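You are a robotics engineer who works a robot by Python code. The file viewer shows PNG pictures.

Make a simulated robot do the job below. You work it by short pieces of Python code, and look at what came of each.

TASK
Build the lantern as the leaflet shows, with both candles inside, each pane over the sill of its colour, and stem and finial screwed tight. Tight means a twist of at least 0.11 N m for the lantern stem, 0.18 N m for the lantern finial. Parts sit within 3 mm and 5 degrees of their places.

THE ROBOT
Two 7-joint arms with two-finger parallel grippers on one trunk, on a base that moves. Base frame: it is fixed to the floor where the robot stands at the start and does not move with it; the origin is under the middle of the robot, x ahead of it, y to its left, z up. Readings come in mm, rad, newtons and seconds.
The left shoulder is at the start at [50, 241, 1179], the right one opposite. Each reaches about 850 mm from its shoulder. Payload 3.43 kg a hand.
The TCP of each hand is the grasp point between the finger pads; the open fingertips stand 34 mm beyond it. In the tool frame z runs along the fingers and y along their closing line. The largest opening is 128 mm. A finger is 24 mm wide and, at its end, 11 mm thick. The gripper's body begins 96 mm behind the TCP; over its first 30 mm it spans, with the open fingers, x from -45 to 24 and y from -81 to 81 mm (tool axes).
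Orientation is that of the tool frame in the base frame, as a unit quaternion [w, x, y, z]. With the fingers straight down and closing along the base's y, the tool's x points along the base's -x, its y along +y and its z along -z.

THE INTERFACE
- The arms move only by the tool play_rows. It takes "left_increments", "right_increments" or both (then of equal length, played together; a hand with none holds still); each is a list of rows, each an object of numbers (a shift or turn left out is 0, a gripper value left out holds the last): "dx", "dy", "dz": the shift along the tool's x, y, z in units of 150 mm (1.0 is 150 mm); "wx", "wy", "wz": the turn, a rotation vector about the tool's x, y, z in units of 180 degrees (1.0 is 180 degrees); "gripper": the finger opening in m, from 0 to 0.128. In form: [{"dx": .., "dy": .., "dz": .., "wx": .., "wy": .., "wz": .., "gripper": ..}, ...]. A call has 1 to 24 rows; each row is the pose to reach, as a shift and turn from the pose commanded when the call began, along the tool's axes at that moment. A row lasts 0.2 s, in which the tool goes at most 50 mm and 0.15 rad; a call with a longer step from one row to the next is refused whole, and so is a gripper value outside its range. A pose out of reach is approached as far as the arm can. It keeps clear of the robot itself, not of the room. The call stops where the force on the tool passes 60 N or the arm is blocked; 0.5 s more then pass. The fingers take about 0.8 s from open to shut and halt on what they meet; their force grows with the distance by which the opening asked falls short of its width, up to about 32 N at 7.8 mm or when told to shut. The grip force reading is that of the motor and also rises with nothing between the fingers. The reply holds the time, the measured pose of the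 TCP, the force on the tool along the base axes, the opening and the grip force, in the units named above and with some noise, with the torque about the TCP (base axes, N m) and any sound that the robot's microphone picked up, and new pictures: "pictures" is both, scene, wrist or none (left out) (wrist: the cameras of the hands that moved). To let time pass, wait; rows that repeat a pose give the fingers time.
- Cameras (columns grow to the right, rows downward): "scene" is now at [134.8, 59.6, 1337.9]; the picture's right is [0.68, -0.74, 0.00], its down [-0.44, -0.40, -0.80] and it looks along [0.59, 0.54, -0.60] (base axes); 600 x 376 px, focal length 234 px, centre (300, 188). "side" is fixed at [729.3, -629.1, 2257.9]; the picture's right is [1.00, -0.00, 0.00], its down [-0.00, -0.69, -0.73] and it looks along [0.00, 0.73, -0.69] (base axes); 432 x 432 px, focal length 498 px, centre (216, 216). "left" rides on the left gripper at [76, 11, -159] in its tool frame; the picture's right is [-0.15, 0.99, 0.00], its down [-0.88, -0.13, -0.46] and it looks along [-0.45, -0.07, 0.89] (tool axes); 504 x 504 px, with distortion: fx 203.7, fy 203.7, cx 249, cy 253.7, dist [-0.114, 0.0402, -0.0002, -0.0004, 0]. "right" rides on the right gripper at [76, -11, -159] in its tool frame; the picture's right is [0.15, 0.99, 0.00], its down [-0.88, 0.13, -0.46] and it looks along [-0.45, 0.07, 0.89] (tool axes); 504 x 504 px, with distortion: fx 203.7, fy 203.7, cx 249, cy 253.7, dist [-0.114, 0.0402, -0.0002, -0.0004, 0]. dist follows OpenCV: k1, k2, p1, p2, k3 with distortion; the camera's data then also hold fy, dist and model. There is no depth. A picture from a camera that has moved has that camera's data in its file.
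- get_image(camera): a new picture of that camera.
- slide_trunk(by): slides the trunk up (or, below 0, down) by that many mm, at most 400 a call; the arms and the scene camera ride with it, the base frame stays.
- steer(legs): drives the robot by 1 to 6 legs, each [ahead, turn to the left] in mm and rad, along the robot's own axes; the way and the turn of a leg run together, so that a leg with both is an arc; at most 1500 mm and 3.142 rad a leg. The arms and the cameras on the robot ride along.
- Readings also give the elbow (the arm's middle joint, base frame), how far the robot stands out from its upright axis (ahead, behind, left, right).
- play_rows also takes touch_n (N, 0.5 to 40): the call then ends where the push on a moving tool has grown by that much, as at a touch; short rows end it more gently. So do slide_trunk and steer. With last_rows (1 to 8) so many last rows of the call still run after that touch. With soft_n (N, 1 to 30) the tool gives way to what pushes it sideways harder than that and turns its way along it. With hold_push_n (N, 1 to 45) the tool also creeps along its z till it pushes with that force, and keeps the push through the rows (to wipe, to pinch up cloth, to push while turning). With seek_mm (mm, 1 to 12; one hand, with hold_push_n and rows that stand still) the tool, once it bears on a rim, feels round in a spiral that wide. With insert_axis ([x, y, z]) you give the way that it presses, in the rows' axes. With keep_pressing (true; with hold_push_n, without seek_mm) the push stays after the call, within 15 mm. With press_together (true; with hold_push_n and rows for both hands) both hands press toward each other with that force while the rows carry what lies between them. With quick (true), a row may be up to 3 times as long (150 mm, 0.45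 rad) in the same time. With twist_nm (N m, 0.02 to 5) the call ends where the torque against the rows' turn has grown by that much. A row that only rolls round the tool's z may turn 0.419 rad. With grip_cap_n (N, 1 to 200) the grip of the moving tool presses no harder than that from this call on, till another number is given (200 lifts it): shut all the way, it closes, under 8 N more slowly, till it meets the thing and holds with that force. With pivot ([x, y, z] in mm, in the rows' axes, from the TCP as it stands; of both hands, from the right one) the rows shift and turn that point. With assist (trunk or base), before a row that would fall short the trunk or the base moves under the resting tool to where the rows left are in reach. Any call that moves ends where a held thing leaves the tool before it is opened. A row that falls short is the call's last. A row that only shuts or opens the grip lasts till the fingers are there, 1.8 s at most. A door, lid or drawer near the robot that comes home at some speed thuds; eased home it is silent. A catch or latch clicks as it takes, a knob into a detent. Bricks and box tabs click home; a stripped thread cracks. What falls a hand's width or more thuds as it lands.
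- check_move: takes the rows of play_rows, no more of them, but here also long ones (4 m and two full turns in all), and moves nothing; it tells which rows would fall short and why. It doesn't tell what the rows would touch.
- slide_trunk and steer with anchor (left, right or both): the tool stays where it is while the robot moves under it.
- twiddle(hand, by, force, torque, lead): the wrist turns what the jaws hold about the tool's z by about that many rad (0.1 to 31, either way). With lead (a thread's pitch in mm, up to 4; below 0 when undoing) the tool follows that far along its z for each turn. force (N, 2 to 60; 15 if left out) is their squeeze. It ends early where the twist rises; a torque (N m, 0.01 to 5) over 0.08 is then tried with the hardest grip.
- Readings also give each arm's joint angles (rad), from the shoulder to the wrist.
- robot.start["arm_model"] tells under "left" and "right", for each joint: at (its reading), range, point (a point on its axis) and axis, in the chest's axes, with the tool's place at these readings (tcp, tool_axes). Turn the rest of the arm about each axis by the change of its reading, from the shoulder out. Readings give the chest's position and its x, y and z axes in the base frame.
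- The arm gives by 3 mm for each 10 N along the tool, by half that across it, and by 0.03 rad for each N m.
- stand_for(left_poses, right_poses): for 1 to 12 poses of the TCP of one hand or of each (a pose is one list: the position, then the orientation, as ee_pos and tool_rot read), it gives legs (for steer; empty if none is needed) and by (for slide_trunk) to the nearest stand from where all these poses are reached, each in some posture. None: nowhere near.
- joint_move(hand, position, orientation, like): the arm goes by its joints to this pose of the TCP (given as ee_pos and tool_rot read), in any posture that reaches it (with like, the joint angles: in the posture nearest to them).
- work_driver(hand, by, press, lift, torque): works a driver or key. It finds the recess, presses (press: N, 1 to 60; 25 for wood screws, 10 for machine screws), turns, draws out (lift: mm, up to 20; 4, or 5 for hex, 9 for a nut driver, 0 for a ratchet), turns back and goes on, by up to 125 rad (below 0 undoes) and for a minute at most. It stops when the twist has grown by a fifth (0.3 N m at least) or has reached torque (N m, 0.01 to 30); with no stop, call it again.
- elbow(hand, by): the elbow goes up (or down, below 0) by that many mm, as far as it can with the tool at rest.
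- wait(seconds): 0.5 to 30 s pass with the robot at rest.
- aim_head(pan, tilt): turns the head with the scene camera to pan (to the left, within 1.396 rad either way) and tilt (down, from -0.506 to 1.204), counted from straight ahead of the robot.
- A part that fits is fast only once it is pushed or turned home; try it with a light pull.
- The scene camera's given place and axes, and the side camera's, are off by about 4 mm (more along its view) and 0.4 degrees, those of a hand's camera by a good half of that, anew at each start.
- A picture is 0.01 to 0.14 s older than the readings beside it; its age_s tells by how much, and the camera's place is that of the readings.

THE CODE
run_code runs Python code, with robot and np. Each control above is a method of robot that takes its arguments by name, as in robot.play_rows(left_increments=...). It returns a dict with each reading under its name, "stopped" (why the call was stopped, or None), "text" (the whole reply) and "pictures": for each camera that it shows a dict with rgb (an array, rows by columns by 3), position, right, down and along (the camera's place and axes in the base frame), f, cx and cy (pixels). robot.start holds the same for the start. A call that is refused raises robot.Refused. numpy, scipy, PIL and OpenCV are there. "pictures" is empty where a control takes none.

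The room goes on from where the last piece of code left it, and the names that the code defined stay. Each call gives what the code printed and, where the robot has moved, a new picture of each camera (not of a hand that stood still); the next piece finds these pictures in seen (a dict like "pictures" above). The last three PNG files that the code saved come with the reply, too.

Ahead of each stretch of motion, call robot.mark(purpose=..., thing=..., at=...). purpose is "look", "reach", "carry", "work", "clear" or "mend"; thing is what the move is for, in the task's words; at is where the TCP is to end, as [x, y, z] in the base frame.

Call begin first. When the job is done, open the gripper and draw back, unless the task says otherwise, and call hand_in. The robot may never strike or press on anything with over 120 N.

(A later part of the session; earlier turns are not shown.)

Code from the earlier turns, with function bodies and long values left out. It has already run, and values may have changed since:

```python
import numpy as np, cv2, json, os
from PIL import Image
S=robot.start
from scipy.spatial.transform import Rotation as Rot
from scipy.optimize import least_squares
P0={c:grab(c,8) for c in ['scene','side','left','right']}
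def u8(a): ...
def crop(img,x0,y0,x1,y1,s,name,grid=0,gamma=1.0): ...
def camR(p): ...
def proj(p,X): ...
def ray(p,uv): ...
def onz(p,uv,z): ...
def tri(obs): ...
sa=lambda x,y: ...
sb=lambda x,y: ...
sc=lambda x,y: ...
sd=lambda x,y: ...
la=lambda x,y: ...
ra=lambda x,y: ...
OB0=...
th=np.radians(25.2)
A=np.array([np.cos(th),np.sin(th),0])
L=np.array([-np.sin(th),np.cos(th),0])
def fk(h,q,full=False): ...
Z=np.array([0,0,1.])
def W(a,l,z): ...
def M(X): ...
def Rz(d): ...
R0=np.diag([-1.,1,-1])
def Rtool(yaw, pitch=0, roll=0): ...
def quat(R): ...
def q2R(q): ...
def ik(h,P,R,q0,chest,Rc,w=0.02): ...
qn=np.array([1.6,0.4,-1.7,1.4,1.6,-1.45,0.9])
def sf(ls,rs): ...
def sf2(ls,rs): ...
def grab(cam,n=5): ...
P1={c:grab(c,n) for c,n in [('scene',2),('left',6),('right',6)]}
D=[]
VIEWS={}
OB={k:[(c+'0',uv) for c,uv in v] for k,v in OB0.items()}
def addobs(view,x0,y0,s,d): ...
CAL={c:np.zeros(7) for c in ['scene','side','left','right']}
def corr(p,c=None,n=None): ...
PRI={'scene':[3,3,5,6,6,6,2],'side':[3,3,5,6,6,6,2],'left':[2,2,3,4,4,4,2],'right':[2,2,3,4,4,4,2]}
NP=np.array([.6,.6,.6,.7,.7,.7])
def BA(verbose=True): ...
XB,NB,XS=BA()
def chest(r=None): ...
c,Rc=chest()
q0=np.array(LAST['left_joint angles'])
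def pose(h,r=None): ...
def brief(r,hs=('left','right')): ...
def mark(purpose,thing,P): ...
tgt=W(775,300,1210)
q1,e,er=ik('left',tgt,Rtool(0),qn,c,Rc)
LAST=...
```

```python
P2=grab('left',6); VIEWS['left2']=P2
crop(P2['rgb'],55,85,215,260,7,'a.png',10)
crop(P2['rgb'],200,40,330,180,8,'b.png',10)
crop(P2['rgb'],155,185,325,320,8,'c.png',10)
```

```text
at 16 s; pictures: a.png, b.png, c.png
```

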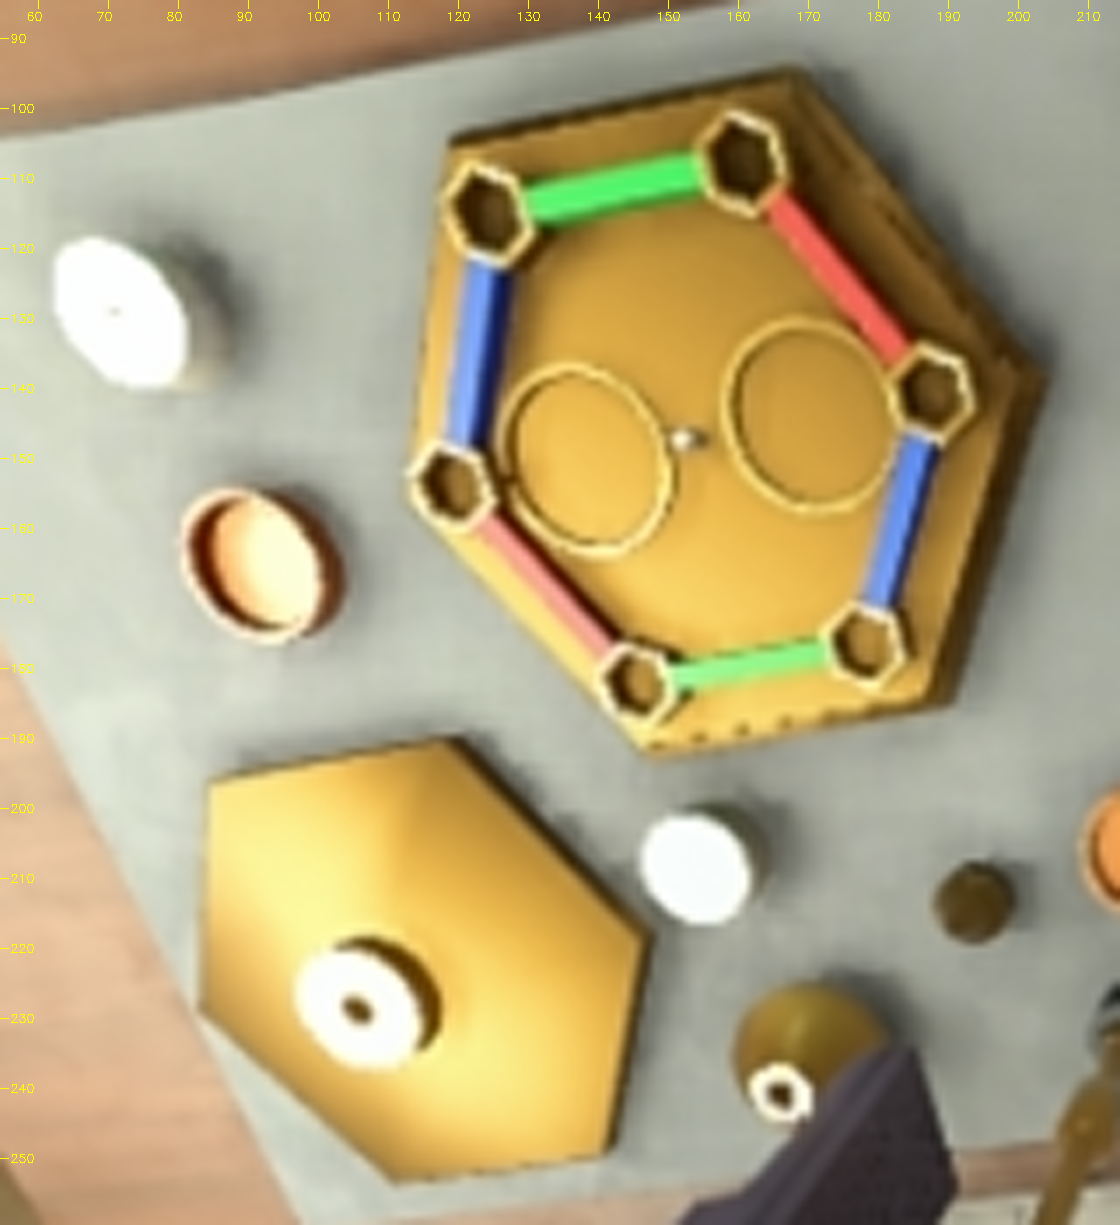

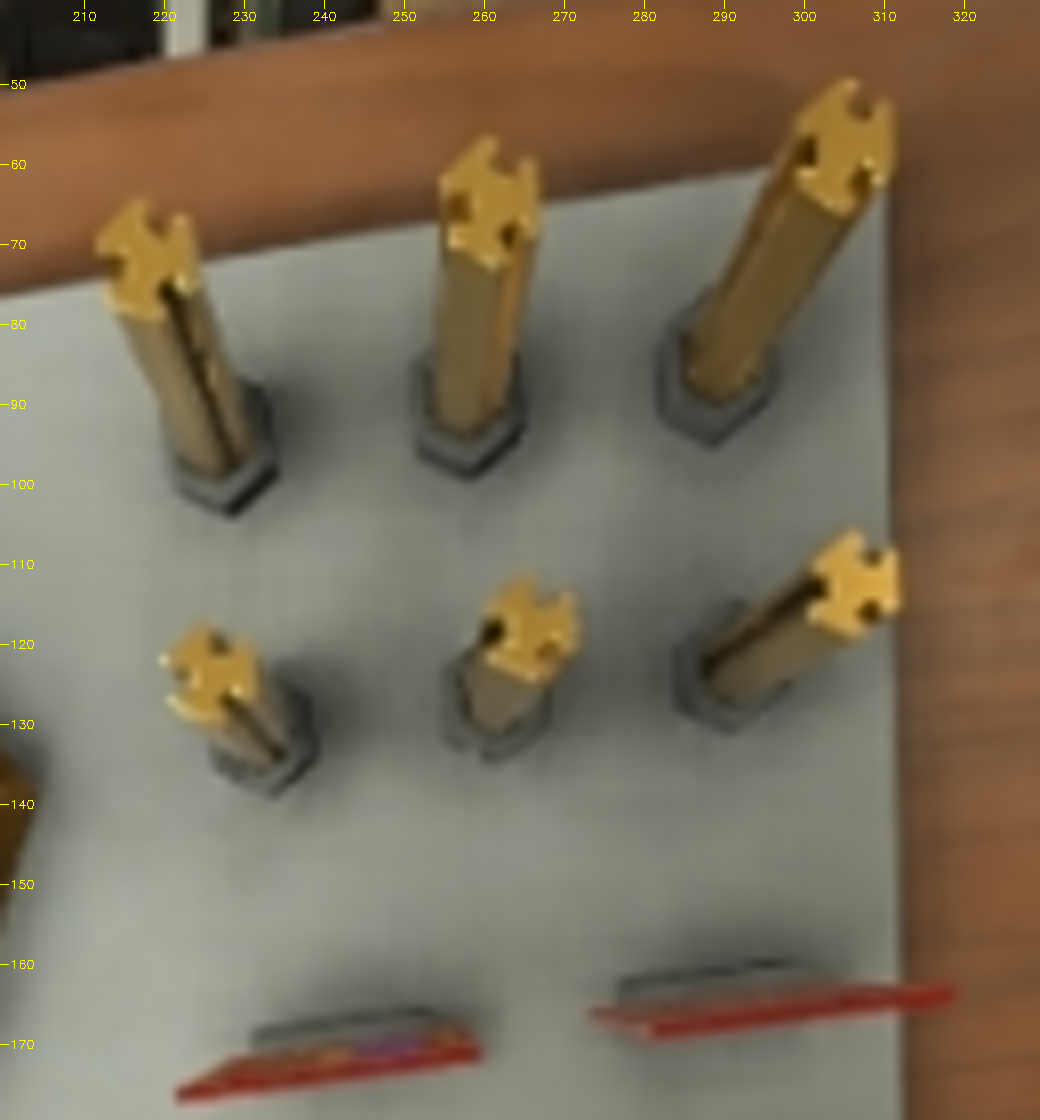

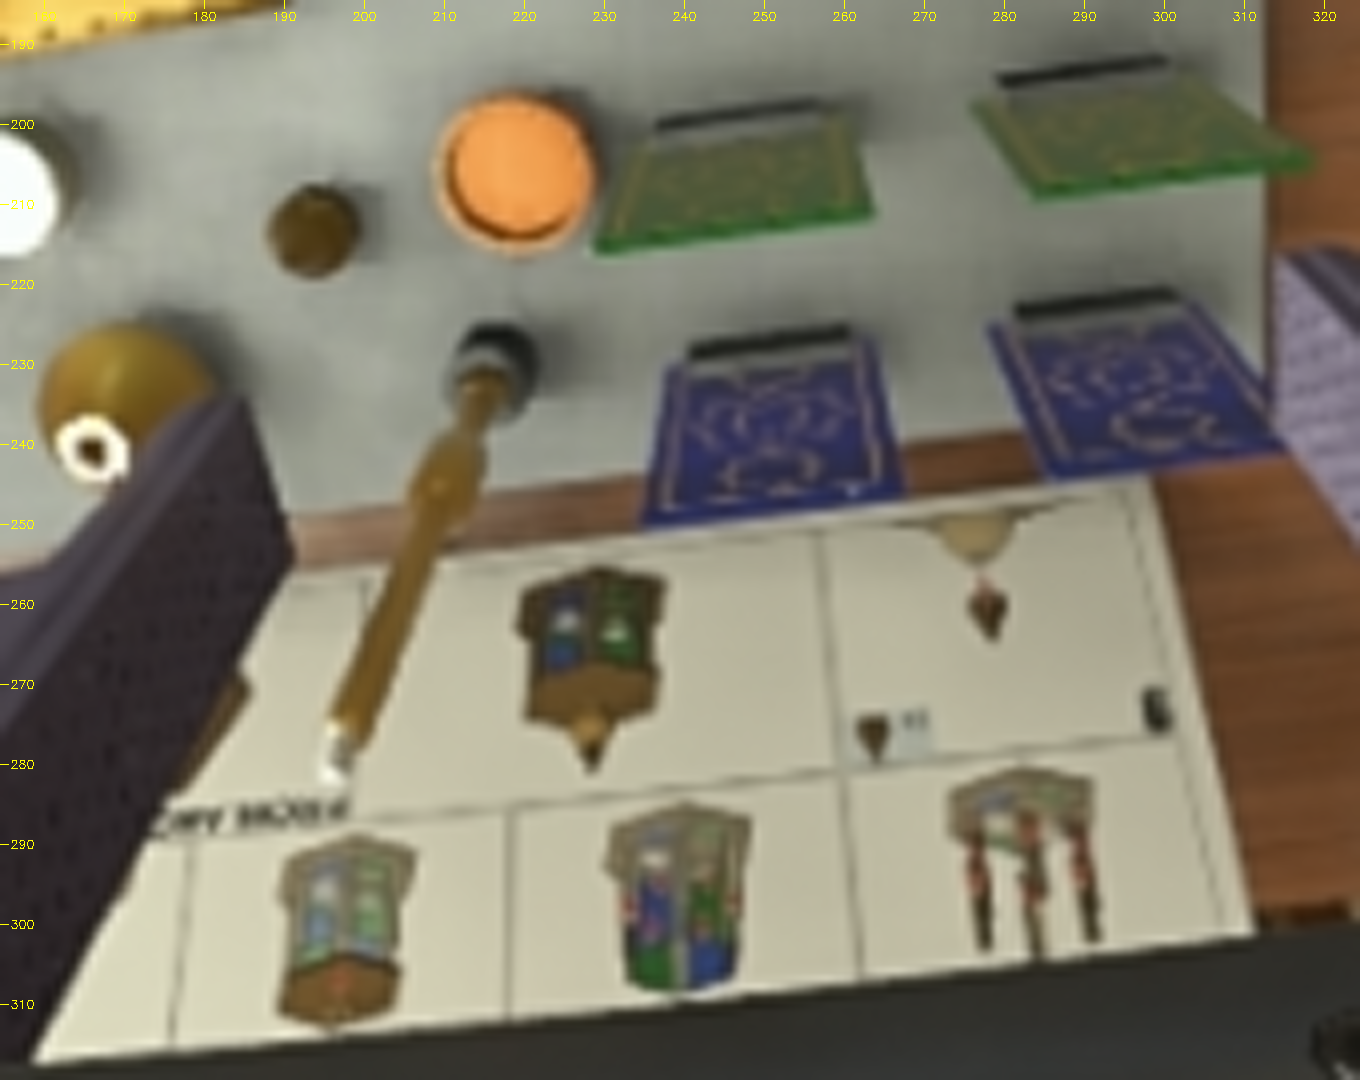

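```python
addobs('left2',55,85,7,{'sock0':(741,163),'sock1':(931,394),'sock2':(866,644),'sock3':(637,686),'sock4':(452,487),'sock5':(488,213),'stud':(683,438),'candle2':(115,311),'candle1':(696,870),'cup2':(254,566),'dometop':(781,1092),'roofknob':(358,1010),'roofc1':(643,937),'roofc3':(445,741),'roofc4':(209,784),'roofc2':(395,1185)})
addobs('left2',200,40,8,{'postC':(146,261),'postB':(490,204),'postA':(846,148),'postF':(210,674),'postE':(533,630),'postD':(856,584),'red2TR':(177,1097),'red2TL':(483,1052),'red1TR':(648,1033),'red1TL':(956,994)})
addobs('left2',155,185,8,{'green2TR':(592,248),'green2TL':(876,212),'green1TR':(1032,193),'green1TL':(1316,160),'blue2TR':(641,522),'blue2TL':(908,492),'blue1TR':(1048,475),'blue1TL':(1292,446),'stemtop':(335,768),'cup1':(516,177),'stemknob':(441,490)})
addobs('scene1',210,165,8,{'green1TR':(706,212)})
OB['green1TL']=[o for o in OB['green1TL'] if o[0]!='left1']; OB['green2TR']=[o for o in OB['green2TR'] if o[0]!='side0']
XB,NB,XS=BA()
for k in XB: print(k,M(XB[k]),end='; ')
from scipy.spatial.transform import Slerp
CMD={'left':(tgt.copy(),Rtool(0)),'right':pose('right')}
GRIP={'left':0.128,'right':0.128}
def mkpath(h,wps,v=220,w=0.65,blend=40,acc=0.6):
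    # wps: list of (P,R or None,grip or None); returns function of time and the duration
    Ps=[CMD[h][0]];Rs=[CMD[h][1]];Gs=[GRIP[h]]
    for wp in wps:
        wp=list(wp)+[None]*(3-len(wp))
        Ps.append(np.array(wp[0],float)); Rs.append(Rs[-1] if wp[1] is None else wp[1]); Gs.append(Gs[-1] if wp[2] is None else wp[2])
    Ps=np.array(Ps); n=len(Ps)
    seg=np.array([max(np.linalg.norm(Ps[i+1]-Ps[i])/v,Rot.from_matrix(Rs[i].T@Rs[i+1]).magnitude()/w,1e-3) for i in range(n-1)])
    T=np.concatenate([[0],np.cumsum(seg)]); sl=Slerp(T,Rot.from_matrix(np.array(Rs)))
    def lin(t): return np.array([np.interp(t,T,Ps[:,k]) for k in range(3)])
    bl=blend if hasattr(blend,'__len__') else [blend]*n
    def pos(t):
        for i in range(1,n-1):
            la_=np.linalg.norm(Ps[i]-Ps[i-1]); lb=np.linalg.norm(Ps[i+1]-Ps[i])
            if la_<1e-6 or lb<1e-6 or bl[i-1]<=0: continue
            ta=min(bl[i-1]/la_,0.5)*seg[i-1]; tb=min(bl[i-1]/lb,0.5)*seg[i]
            if T[i]-ta<t<T[i]+tb:
                u=0.5*(t-T[i]+ta)/ta if t<T[i] else 0.5+0.5*(t-T[i])/tb
                return (1-u)**2*lin(T[i]-ta)+2*u*(1-u)*Ps[i]+u*u*lin(T[i]+tb)
        return lin(t)
    a=min(acc,T[-1]); dur=T[-1]+a
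    def s(t):
        t=np.clip(t,0,dur)
        if t<a: return t*t/(2*a)
        if t>dur-a: return T[-1]-(dur-t)**2/(2*a)
        return t-a/2
    def f(u):
        t=float(np.clip(s(u*dur),0,T[-1])); return pos(t),sl([t]).as_matrix()[0],float(np.interp(t,T,Gs))
    return f,dur
def row(h,P,R,g=None):
    P0_,R0_=CMD[h]; d=R0_.T@(P-P0_)/150; wv=Rot.from_matrix(R0_.T@R).as_rotvec()/np.pi
    o=dict(dx=float(d[0]),dy=float(d[1]),dz=float(d[2]),wx=float(wv[0]),wy=float(wv[1]),wz=float(wv[2]))
    if g is not None: o['gripper']=float(np.clip(g,0,0.128))
    return o
def go(left=None,right=None,check=False,hold=0,v=220,w=0.65,blend=40,acc=0.6,show=True,**kw):
    global LAST
    paths={h:mkpath(h,wp,v,w,blend,acc) for h,wp in (('left',left),('right',right)) if wp}
    N=max(1,int(np.ceil(max(d for f,d in paths.values())/0.2)))
    seq={h:[paths[h][0]((i+1)/N) for i in range(N)] for h in paths}
    for h in seq: seq[h]+= [seq[h][-1]]*hold
    N+=hold
    if check:
        k=max(1,int(np.ceil(N/24))); idx=list(range(N-1,-1,-k))[::-1]
        r=robot.check_move(**{h+'_increments':[row(h,*seq[h][i]) for i in idx] for h in seq}); print('check',N,'rows:',r['text']); return r
    nch=int(np.ceil(N/24)); per=int(np.ceil(N/nch))
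    for i0 in range(0,N,per):
        rows={h+'_increments':[row(h,p,R,g if abs(g-GRIP[h])>1e-6 or any(abs(s_[2]-GRIP[h])>1e-6 for s_ in seq[h]) else None) for p,R,g in seq[h][i0:i0+per]] for h in seq}
        LAST=robot.play_rows(**rows,**kw)
        for h in seq:
            p,R,g=seq[h][min(i0+per,N)-1]; GRIP[h]=g
            if LAST['stopped'] or 'hold_push_n' in kw or 'soft_n' in kw: CMD[h]=(pose(h)[0],R if 'soft_n' not in kw and 'twist_nm' not in kw else pose(h)[1])
            else: CMD[h]=(p,R)
        if LAST['stopped']: break
    if show: brief(LAST,tuple(seq))
    return LAST
```

```text
scene [ 1.59 -0.88  0.8   4.66  0.52 -3.11  0.13] +- [1.5  1.65 1.9  2.03 2.04 1.85 1.77]
side [-1.93  1.35 -2.31  1.99 -2.49  3.13  0.03] +- [2.68 2.68 3.61 1.89 1.79 2.14 1.79]
left [-0.94 -2.75 -1.25 -4.72  3.93 -1.14 -0.64] +- [1.23 1.24 1.87 1.93 2.   1.59 1.8 ]
right [-0.78  2.59  1.13 -3.13  0.41  0.63  1.16] +- [1.37 1.37 1.87 2.26 2.04 1.61 1.81]
scene0 rms 0.42 [-0.07  0.24  0.04 -0.26  0.08  0.12] [('stemtop', 1.6)]
side0 rms 0.36 [-0.08  0.05 -0.03  0.03 -0.03  0.04] []
left0 rms 0.75 [-0.12 -0.85 -0.23  0.22 -0.16 -0.15] [('stud', 1.9), ('cup2', 1.2), ('red2TR', 1.6)]
right0 rms 0.7 [ 0.26  0.97 -0.77 -0.72  0.45 -0.19] [('postB', 1.0), ('postF', 1.2)]
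scene1 rms 0.37 [ 0.13 -0.27 -0.02  0.33 -0.07 -0.17] [('red2TL', 1.0)]
left1 rms 0.55 [-0.02  0.32  0.09 -0.23 -0.23 -0.1 ] [('roofc4', 1.0), ('red1TL', 2.0)]
right1 rms 0.32 [-0.33 -0.74  0.82  0.62 -0.44  0.2 ] []
left2 rms 5.92 [ 0.05  0.28  0.1  -0.14  0.51  0.22] [('roofc2', 35.9), ('blue1TL', 2.2)]
matNL [551.01 449.87 888.85]; matNR [ 547.11 -149.31  883.41]; matFR [ 903.4  -152.12  889.72]; sock0 [592.16 157.32 918.29]; sock1 [657.37 193.86 918.63]; sock2 [721.71 156.14 919.48]; sock3 [721.32  80.98 918.37]; sock4 [655.64  44.09 918.12]; sock5 [591.03  82.04 917.83]; stud [656.36 119.5  919.56]; postA [ 588.81  404.34 1020.81]; postB [ 588.54  344.38 1021.35]; postC [ 587.73  284.34 1021.86]; postD [ 653.68  404.26 1020.91]; postE [ 653.71  343.72 1020.49]; postF [ 652.77  283.67 1021.49]; stemtop [ 860.84  207.55 1114.97]; stemknob [859.98 207.51 994.96]; stemhold [862.12 207.14 912.96]; finialtop [812.04 162.97 930.68]; dometop [855.74  92.76 935.99]; candle1 [782.28  76.58 910.65]; candle2 [595.01 -40.23 911.35]; cup1 [803.27 227.06 901.78]; cup2 [664.53 -40.71 901.38]; roofc1 [805.24  43.11 898.2 ]; roofc2 [ 807.3  -137.87  897.11]; red2TR [ 729.34  261.08 1008.72]; red2TL [ 729.78  325.3  1008.53]; red2BR [731.75 261.88 891.72]; green2TR [ 797.97  260.52 1009.2 ]; blue2TR [ 868.5   259.22 1008.16]; blue2TL [ 869.98  325.28 1006.98]; blue1TL [ 870.75  424.2  1008.57]; green1TL [ 800.37  425.65 1007.71]; leafTL [1082.6   407.23 1146.69]; leafTR [1078.85  -13.03 1147.05]; roofc3 [728.35  -1.01 897.88]; roofc4 [726.69 -90.31 899.92]; roofknob [805.09 -47.03 933.11]; red1TL [ 730.04  425.62 1009.31]; red1TR [ 730.02  361.13 1008.63]; green1TR [ 799.03  360.14 1009.52]; blue1TR [ 870.19  359.64 1008.51]; green2TL [ 798.89  325.41 1008.65];
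at 16 s; pictures: none, as the robot has not moved
```

```python
OB['roofc2']=[o for o in OB['roofc2'] if o[0]!='left2']; addobs('left2',55,85,7,{'roofc2':(199,1008)})
def dirv(deg): return np.cos(np.radians(deg))*A+np.sin(np.radians(deg))*L
BC=W(656.5,119.1,0); BY=-0.45
RH=Rtool(-120+BY,45)
holdP=BC+dirv(-120+BY)*80.6+Z*947.5
lw=[(W(861,207.5,1168),Rtool(0),0.036)]
rw=[(holdP+Z*30,RH,0.020)]
go(left=lw,right=rw,check=True)
print(ik('right',holdP,RH,np.array([1.5,0.5,-1.5,1.8,-1.2,1.2,0]),*chest()))
```

```text
check 18 rows: every row is in reach
(array([ 1.15,  0.63, -1.47,  2.01, -1.96,  0.79,  0.03]), np.float64(0.0009654254294146915), np.float64(0.0002878218724179105))
at 16 s; pictures: scene, side
```

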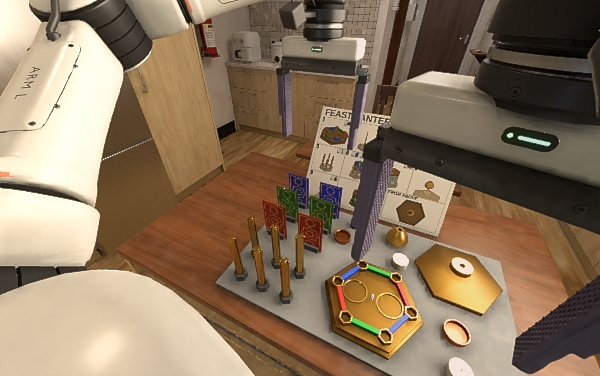

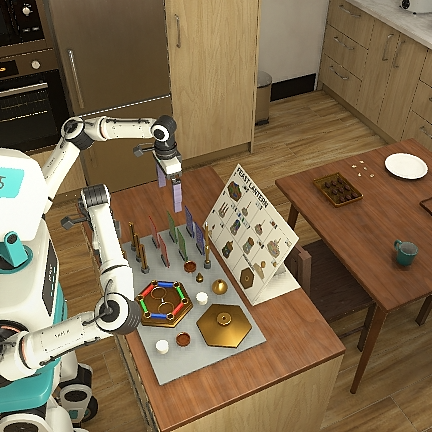

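```python
mark('reach','lantern stem, and lantern base to steady it',W(861,207.5,1060))
go(left=lw,right=rw)
P3={c:grab(c,n) for c,n in [('left',6),('right',6),('scene',1)]}
for c_ in P3: VIEWS[c_+'3']=P3[c_]
crop(P3['left']['rgb'],190,170,320,310,8,'a.png',5)
crop(P3['right']['rgb'],150,90,360,310,6,'b.png',10)
crop(P3['scene']['rgb'],300,98,475,255,7,'c.png',10)
```

```text
t 20.0 stopped: None
  left [ 861.25  207.11 1168.4 ] ypr [-0.02  0.16 -0.2 ] w 41.0 gf 0.1 F [0.58 0.06 0.4 ] T [ 0.01 -0.   -0.01] q [ 2.05  0.41 -1.99  0.8   2.03 -1.73  0.63]
  right [616.72  51.74 978.7 ] ypr [-120.49   45.1    -0.27] w 21.0 gf 0.1 F [-0.13 -0.05  0.1 ] T [0.01 0.03 0.  ] q [ 1.33  0.64 -1.57  2.04 -1.87  0.75  0.1 ]
   left joints allow a turn about the tool's z of: [3.665, -2.443] | right joints allow a turn about the tool's z of: [3.491, -4.538] | chest position: [136.3, 207.7, 1223.1]
at 20 s; pictures: scene, right, left, side, a.png, b.png, c.png
```

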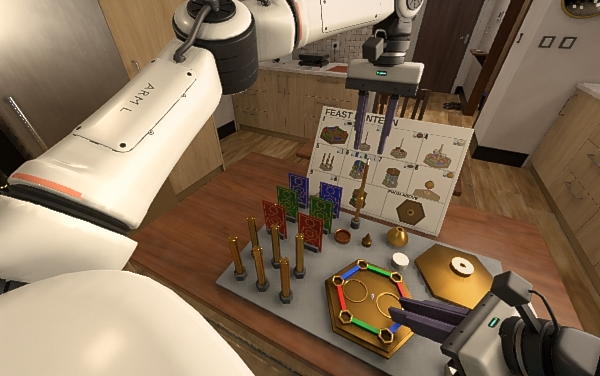

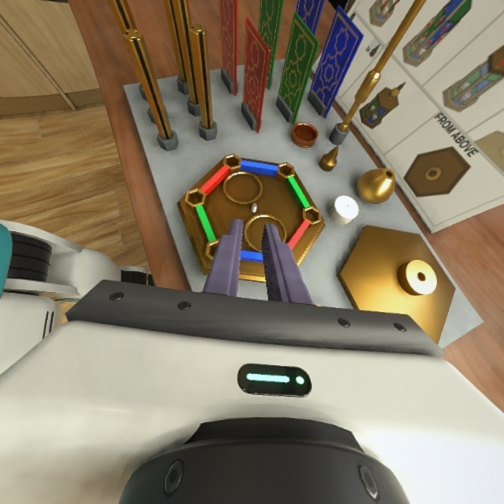

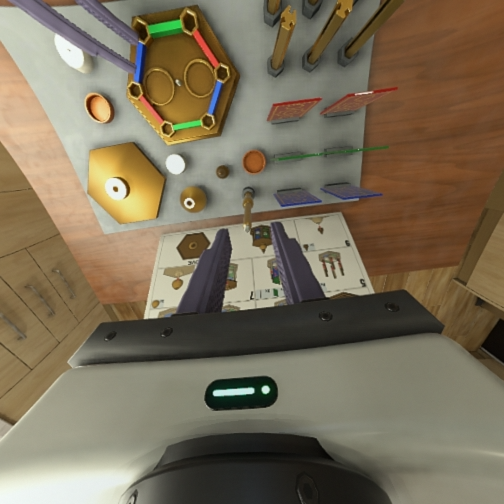

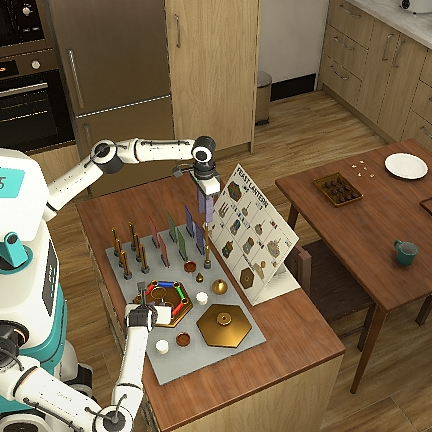

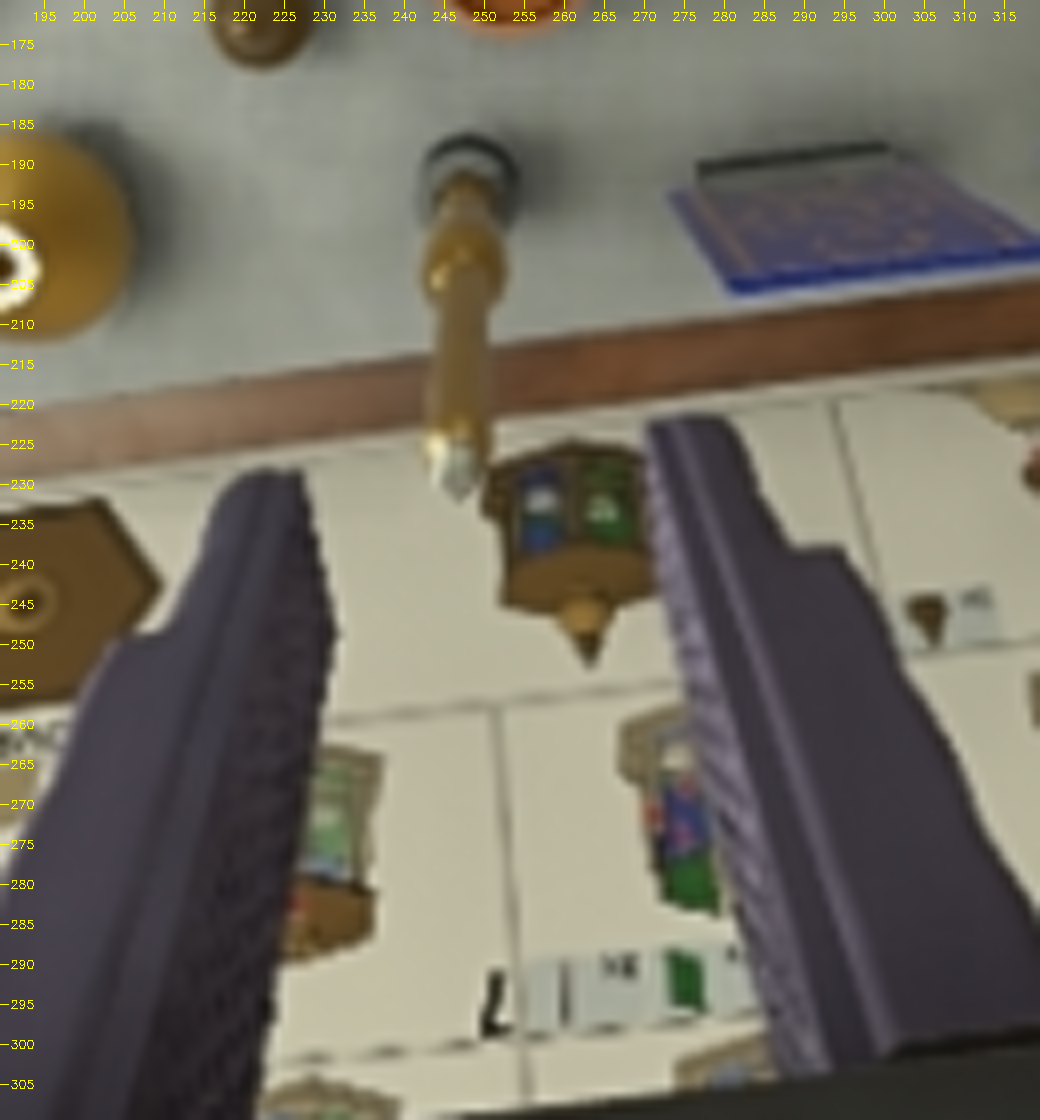

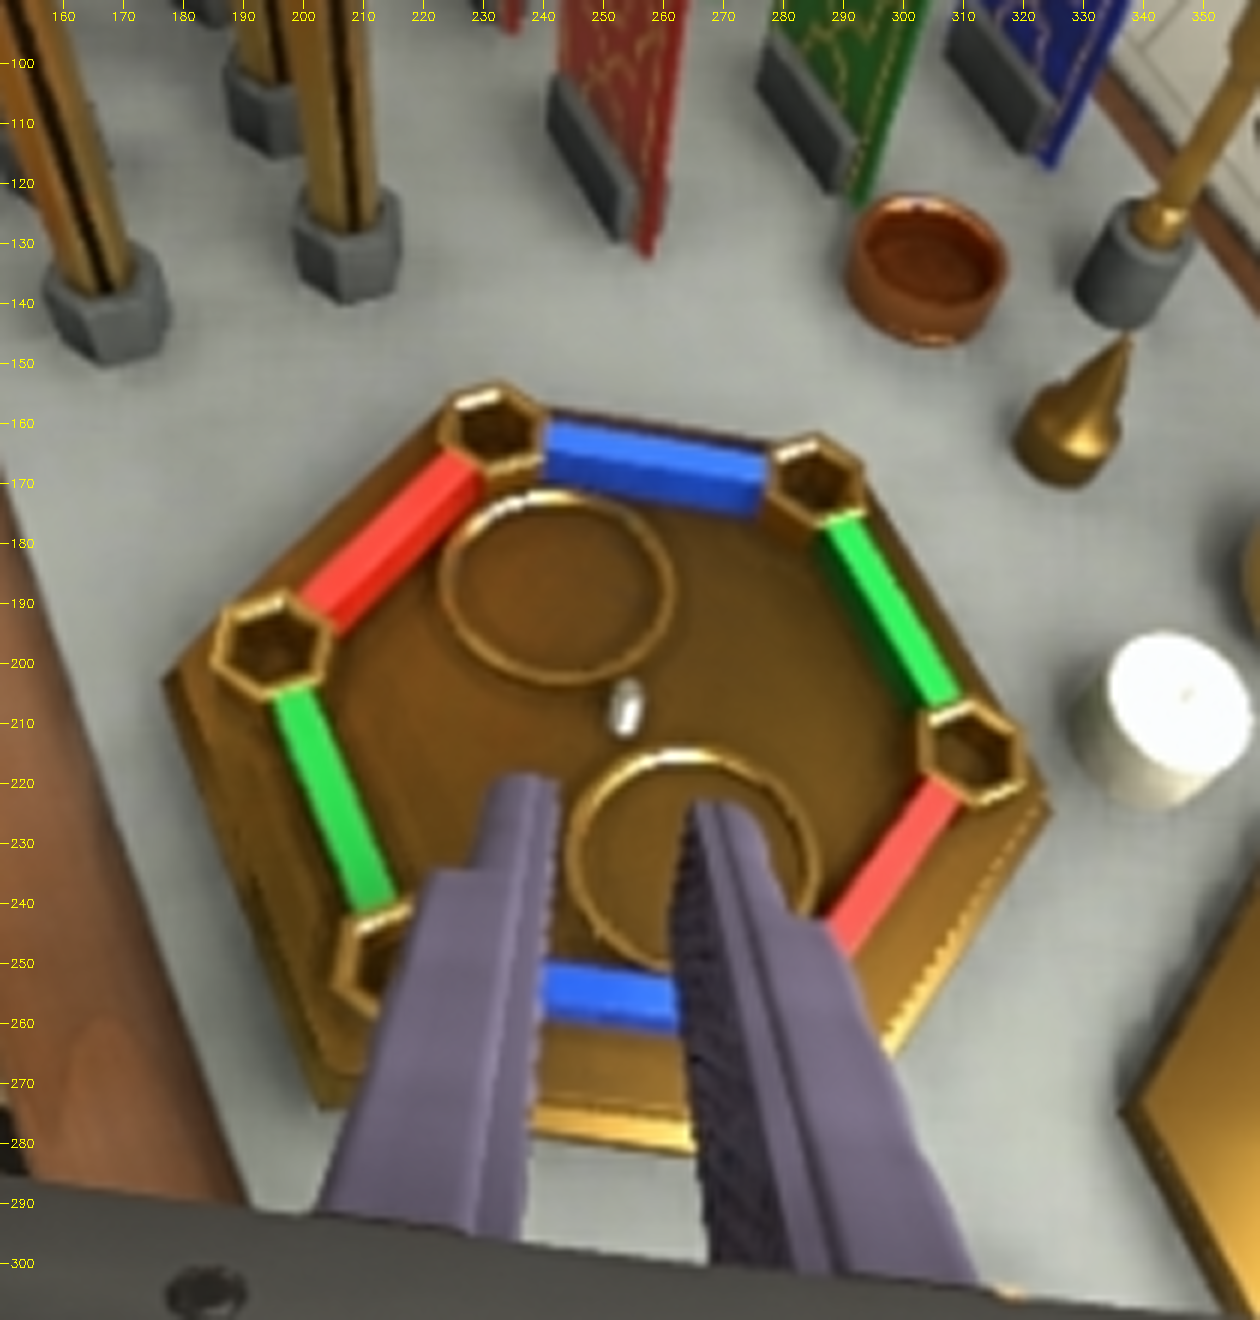

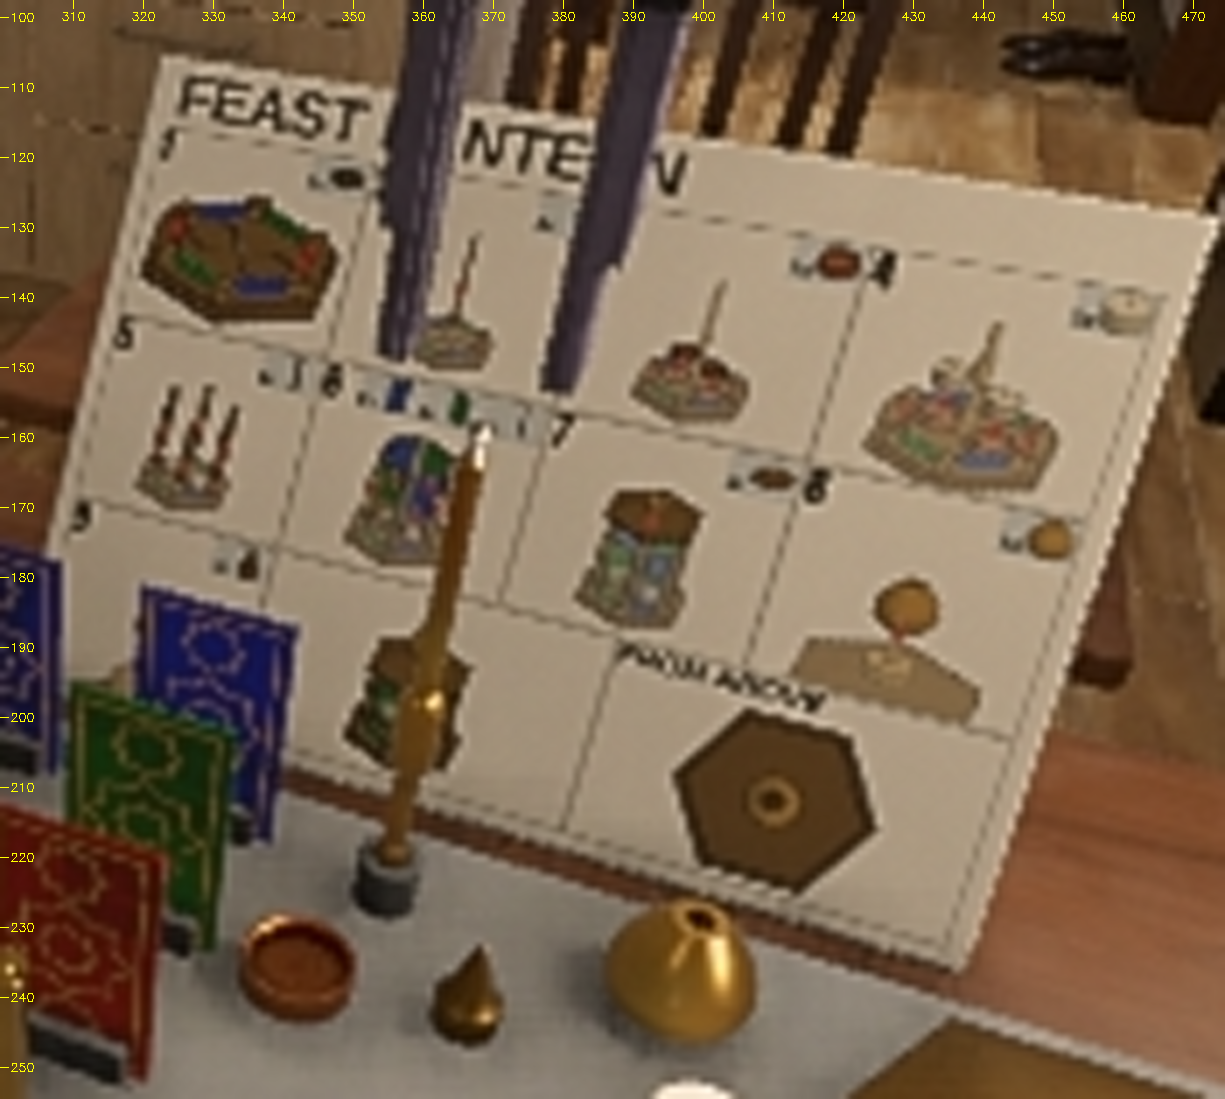

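```python
crop(P3['left']['rgb'],70,0,280,230,5,'a.png',10)
crop(P3['right']['rgb'],300,0,490,330,4,'b.png',10)
crop(P3['right']['rgb'],105,0,305,110,6,'c.png',10)
```

```text
at 20 s; pictures: a.png, b.png, c.png
```

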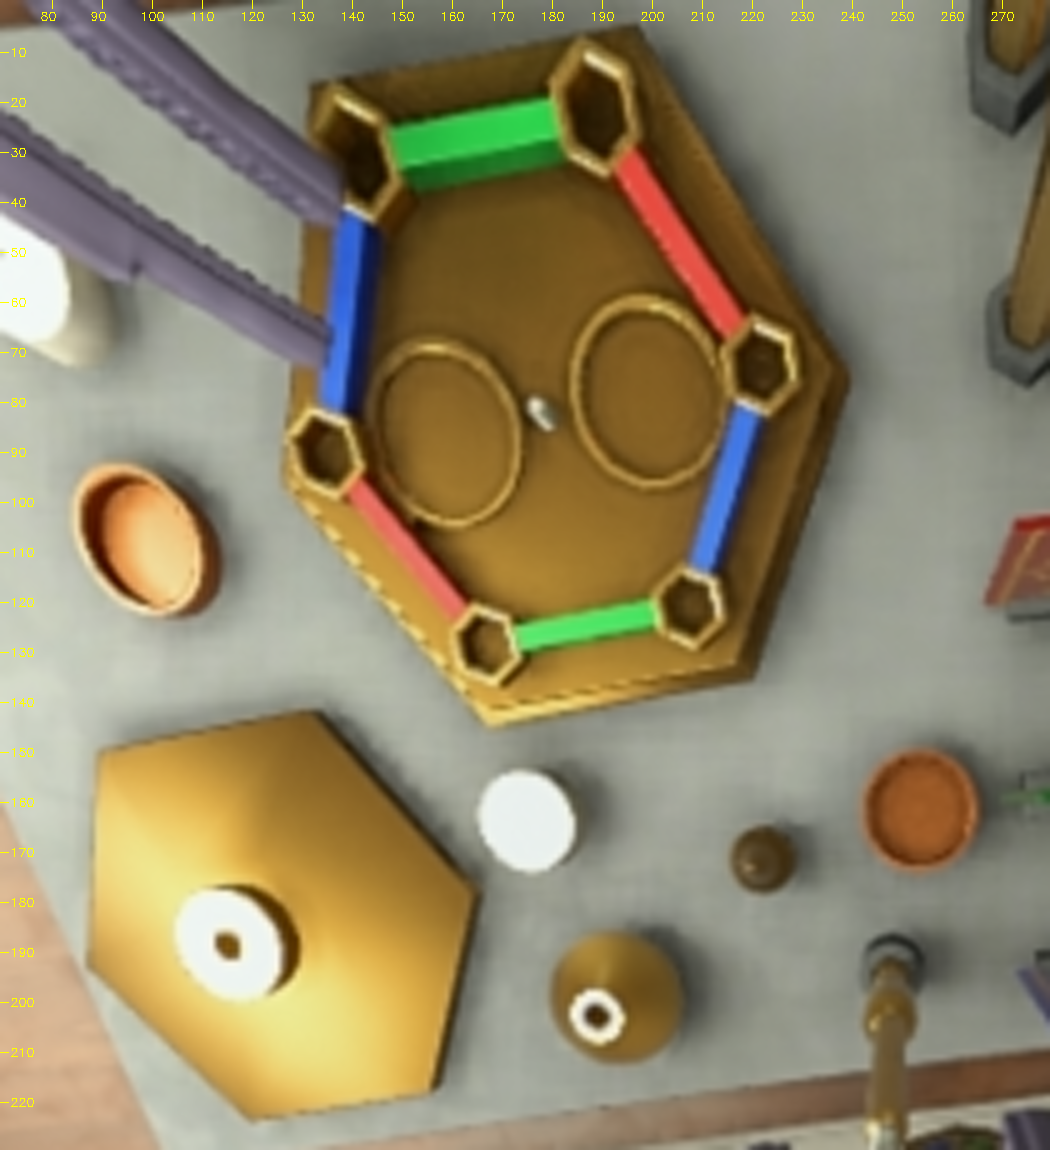

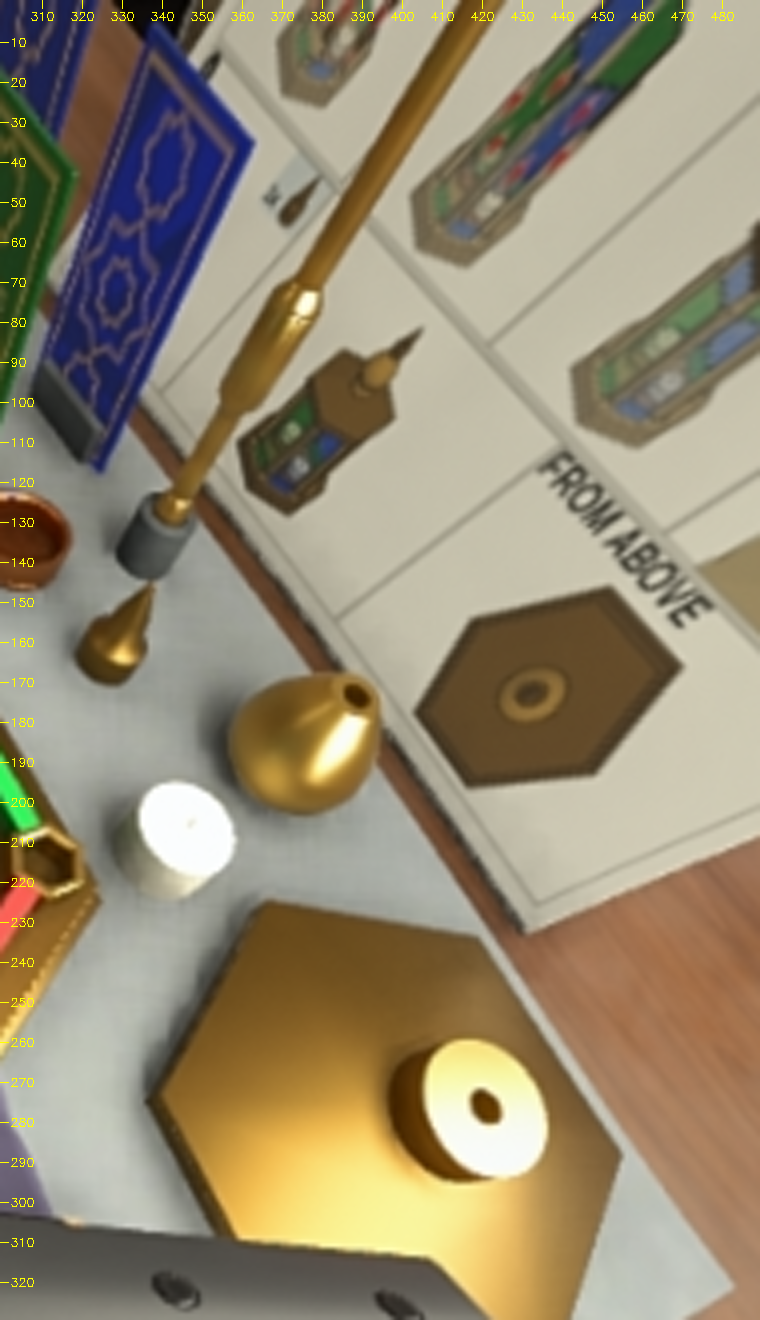

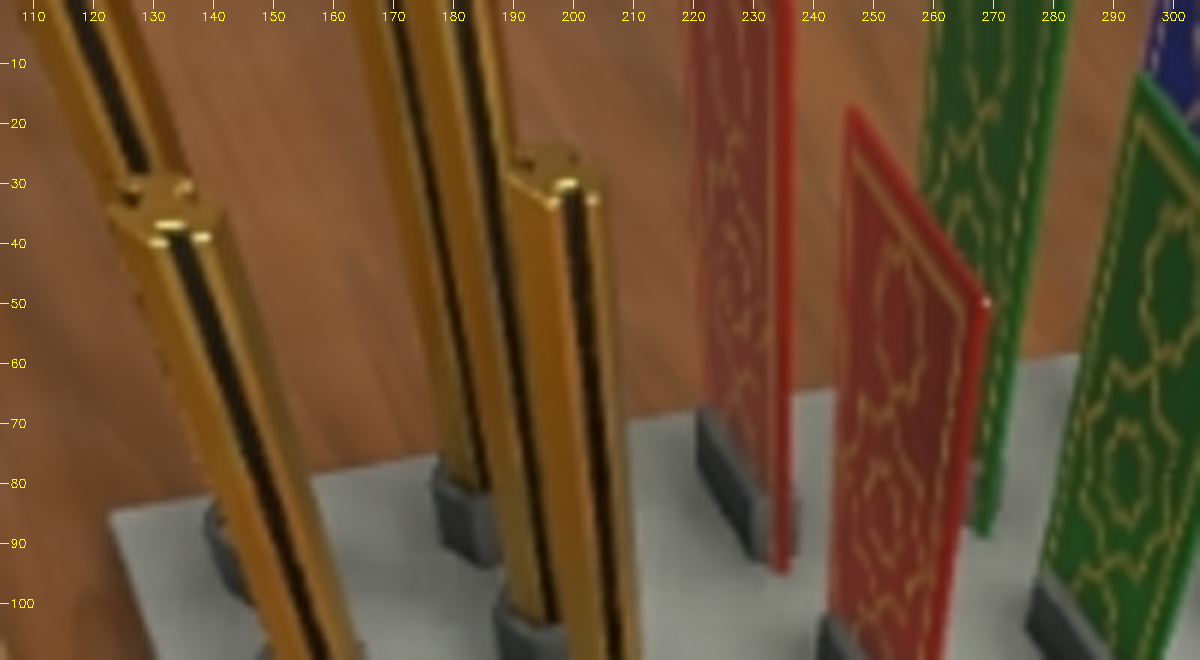

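```python
addobs('left3',70,0,5,{'sock0':(595,105),'sock1':(761,364),'sock2':(689,606),'sock3':(486,646),'sock4':(326,453),'stud':(537,405),'cup2':(139,538),'candle1':(527,821),'cup1':(921,810),'dometop':(597,1016),'roofknob':(228,945),'roofc1':(472,893),'roofc3':(313,712),'roofc4':(98,753),'roofc2':(87,966),'roofc5':(252,1121),'roofc6':(432,1090),'finialtop':(757,863)})
addobs('left3',190,170,8,{'stemtop':(457,488),'blue2TR':(729,287)})
addobs('left2',55,85,7,{'roofc5':(395,1185),'roofc6':(606,1155)})
addobs('right3',150,90,6,{'sock0':(272,647),'sock1':(493,429),'sock2':(814,479),'sock3':(971,752),'stud':(628,692),'candle1':(1178,701),'cup1':(930,253),'finialtop':(1130,336),'red2BR':(648,259)})
addobs('right3',300,0,4,{'dometop':(355,695),'roofknob':(486,1106),'roofc3':(156,1098),'roofc1':(268,900),'roofc6':(478,937),'roofc5':(622,1155),'matFR':(736,1287),'blue2TR':(254,143),'blue2TL':(157,24),'green2TR':(77,176)})
addobs('right3',105,0,6,{'postC':(167,208),'postF':(554,176),'matNL':(109,513),'red2TL':(851,106),'red2TR':(986,302),'green2TL':(1139,73)})
addobs('scene3',300,98,7,{'stemtop':(485,427),'finialtop':(482,944),'dometop':(700,918),'cup1':(298,961),'leafTL':(161,55),'leafTR':(1219,217),'blue2TL':(141,587),'blue2TR':(298,627)})
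OB['stemtop']=[o for o in OB['stemtop'] if o[0]!='scene0']
XB,NB,XS=BA()
for k in XB: print(k,M(XB[k]),end='; ')
print()
def mount(p,P,R): return R.T@(p['position']-P), camR(p)@R
for h,v,rr in [('left','left0',S),('left','left1',D[0]),('left','left3',LAST),('right','right0',S),('right','right1',D[0]),('right','right3',LAST)]:
    t_,R_=mount(VIEWS[v],*pose(h,rr)); print(v,t_,np.round(R_,4).tolist())
```

```text
scene [ 1.47  0.21 -0.13  2.71  3.53 -3.87 -0.16] +- [1.06 1.3  1.84 1.59 1.49 1.42 1.71]
side [-1.86  2.31 -2.23  0.56 -2.42  5.12 -0.07] +- [2.6  2.61 3.38 1.7  1.67 1.71 1.75]
left [-2.28 -4.01  0.08 -5.79  1.02 -1.01 -1.07] +- [0.93 0.86 1.7  1.45 1.48 1.37 1.7 ]
right [-2.44  0.87  1.87 -3.05 -1.36  1.1   1.17] +- [0.76 0.68 1.71 1.33 1.21 1.34 1.63]
scene0 rms 0.37 [-0.03  0.19 -0.07 -0.21  0.07  0.12] []
side0 rms 0.37 [-0.07  0.09 -0.03  0.01 -0.03  0.07] []
left0 rms 0.78 [-0.24 -0.65 -0.21  0.15 -0.23 -0.18] [('stud', 2.1), ('cup2', 1.3), ('red2TR', 1.4), ('red2TL', 1.1)]
right0 rms 0.85 [ 0.22  1.04 -0.91 -0.66  0.49 -0.05] [('matNR', 1.0), ('postB', 1.2), ('postF', 1.5), ('candle2', 1.0)]
scene1 rms 0.4 [ 0.16 -0.05  0.08  0.14 -0.06 -0.11] []
left1 rms 0.55 [ 0.07  0.35  0.33 -0.09 -0.07 -0.2 ] [('red1TL', 1.9)]
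right1 rms 0.34 [-0.5  -0.6   0.42  0.51 -0.55  0.15] []
left2 rms 0.47 [-0.12 -0.01 -0.42  0.14  0.5   0.14] [('blue1TL', 2.2)]
left3 rms 0.37 [ 0.09 -0.05  0.3  -0.37 -0.18  0.21] [('finialtop', 1.1)]
right3 rms 0.33 [ 0.05 -0.37  0.57  0.06  0.02 -0.07] []
scene3 rms 0.23 [-0.07 -0.13 -0.01  0.11  0.04 -0.07] []
matNL [549.63 447.43 887.35]; matNR [ 545.08 -151.82  882.97]; matFR [ 901.13 -155.2   888.76]; sock0 [590.27 154.86 917.51]; sock1 [655.67 191.5  917.69]; sock2 [720.37 153.52 918.01]; sock3 [720.01  78.21 916.93]; sock4 [654.42  41.23 916.63]; sock5 [589.43  79.52 916.74]; stud [654.89 116.84 918.81]; postA [ 587.72  402.35 1018.95]; postB [ 587.37  342.32 1019.62]; postC [ 586.63  282.23 1020.52]; postD [ 652.66  402.15 1019.02]; postE [ 652.6   341.59 1018.64]; postF [ 651.38  281.53 1020.  ]; stemtop [ 861.9  203.6 1110.9]; stemknob [858.85 204.82 993.27]; stemhold [860.57 204.16 911.44]; finialtop [810.59 160.29 929.95]; dometop [854.45  89.85 934.78]; candle1 [780.68  73.93 909.65]; candle2 [593.14 -42.89 910.64]; cup1 [801.41 224.39 900.96]; cup2 [662.57 -43.41 900.88]; roofc1 [803.68  40.02 898.52]; roofc2 [ 802.35 -140.2   899.12]; red2TR [ 728.37  258.85 1005.96]; red2TL [ 728.34  323.36 1006.27]; red2BR [731.51 259.4  888.06]; green2TR [ 797.89  257.29 1005.78]; blue2TR [ 867.32  256.54 1006.51]; blue2TL [ 869.25  322.45 1005.5 ]; blue1TL [ 870.03  421.84 1006.3 ]; green1TL [ 799.54  423.34 1005.68]; leafTL [1081.87  404.62 1144.51]; leafTR [1077.07  -16.13 1145.3 ]; roofc3 [726.78  -4.15 895.69]; roofc4 [725.21 -93.77 899.28]; roofknob [803.48 -50.   932.68]; red1TL [ 729.11  423.38 1007.39]; red1TR [ 728.99  358.85 1006.79]; green1TR [ 798.1   357.78 1007.58]; blue1TR [ 869.42  357.16 1006.5 ]; green2TL [ 798.17  323.08 1005.94]; roofc5 [882.16 -96.68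 898.48]; roofc6 [882.06  -5.47 899.14]; 
left0 [  76.78   11.28 -159.48] [[-0.1466, 0.9892, -0.0006], [-0.8813, -0.1308, -0.4541], [-0.4492, -0.0659, 0.8909]]
left1 [  77.66   12.75 -159.21] [[-0.146, 0.9893, -0.0025], [-0.8804, -0.1311, -0.4559], [-0.4513, -0.0645, 0.8901]]
left3 [  77.1    11.51 -159.72] [[-0.145, 0.9894, -0.0031], [-0.8806, -0.1305, -0.4556], [-0.4512, -0.0633, 0.8902]]
right0 [  78.14  -12.54 -157.74] [[0.1446, 0.9895, -0.0002], [-0.8808, 0.1286, -0.4557], [-0.4508, 0.0662, 0.8902]]
right1 [  77.46  -11.14 -159.7 ] [[0.1467, 0.9892, -0.001], [-0.8804, 0.1301, -0.4559], [-0.4507, 0.0677, 0.8901]]
right3 [  74.38  -13.18 -160.05] [[0.1468, 0.9891, 0.0015], [-0.8796, 0.1313, -0.4572], [-0.4524, 0.0658, 0.8893]]
at 20 s; pictures: none, as the robot has not moved
```

```python
MOUNT={'left':(np.array([76.5,11.2,-159.3]),np.array([[-0.1465,0.9892,-0.001],[-0.8806,-0.1303,-0.4553],[-0.4508,-0.0660,0.8902]])),
       'right':(np.array([76.4,-11.4,-159.2]),np.array([[0.1462,0.9892,0.0],[-0.8804,0.1301,-0.4560],[-0.4511,0.0666,0.8899]]))}
for h in MOUNT:
    U,_,Vt=np.linalg.svd(MOUNT[h][1]); MOUNT[h]=(MOUNT[h][0],U@Vt)
def toolcam(h,cal=True):
    p=dict(P0[h]); p['position']=MOUNT[h][0]; p['right'],p['down'],p['along']=MOUNT[h][1]
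    return corr(p) if cal else p
def cp(x0,y0,s,x,y): return np.array([x0+x/s,y0+y/s])
FT={'left':[cp(190,170,8,301,472),cp(190,170,8,645,424),cp(190,170,8,337,632),cp(150,155,6,990,371),cp(150,155,6,987,492),cp(150,155,6,216,481),cp(150,155,6,250,597)],
    'right':[cp(150,90,6,556,781),cp(150,90,6,694,801),cp(150,90,6,669,912),cp(185,180,9,1190,463),cp(185,180,9,1133,632)]}
for h in FT:
    for uv in FT[h]: print(h,uv,onz(toolcam(h,False),uv,34),onz(toolcam(h),uv,34))
def draw(img,p,polys,x0,y0,s,col=(0,255,255),closed=False):
    for pl in polys:
        uv=(proj(p,np.array(pl,float))-[x0,y0])*s-0.5
        cv2.polylines(img,[np.round(uv*16).astype(np.int32)],closed,col,1,cv2.LINE_AA,4)
    return img
def fingers(w):
    o=[]
    for sg in (1,-1):
        y=sg*w/2; o.append([[12,y,-60],[12,y,0],[12,y,34],[-12,y,34],[-12,y,0],[-12,y,-60]]); o.append([[12,y,34],[12,y+sg*11,34]])
    return o
a=crop(P0['left']['rgb'],140,200,380,330,5,None,0,0.6); draw(a,toolcam('left'),fingers(128),140,200,5)
b=crop(P0['right']['rgb'],130,200,370,330,5,None,0,0.6); draw(b,toolcam('right'),fingers(128),130,200,5)
Image.fromarray(np.vstack([a,b])).save('a.png')
```

```text
left [227.62 229.  ] [  9.41 -20.3   34.  ] [ 12.64 -21.8   34.  ]
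left [270.62 223.  ] [ 9.37 23.15 34.  ] [12.66 21.36 34.  ]
left [232.12 249.  ] [-13.24 -19.89  34.  ] [ -9.93 -21.38  34.  ]
left [315.   216.83] [ 9.61 67.53 34.  ] [12.96 65.43 34.  ]
left [314.5 237. ] [-12.09  66.85  34.  ] [-8.65 64.82 34.  ]
left [186.   235.17] [  9.35 -64.12  34.  ] [ 12.51 -65.33  34.  ]
left [191.67 254.5 ] [-13.26 -64.34  34.  ] [-10.01 -65.57  34.  ]
right [242.67 220.17] [14.29 -8.54 34.  ] [ 12.03 -10.87  34.  ]
right [265.67 223.5 ] [14.24 14.52 34.  ] [11.94 12.04 34.  ]
right [261.5 242. ] [-6.16 13.89 34.  ] [-8.36 11.38 34.  ]
right [317.22 231.44] [13.97 68.37 34.  ] [11.59 65.52 34.  ]
right [310.89 250.22] [-7.75 67.84 34.  ] [-10.01  64.98  34.  ]
at 20 s; pictures: a.png
```

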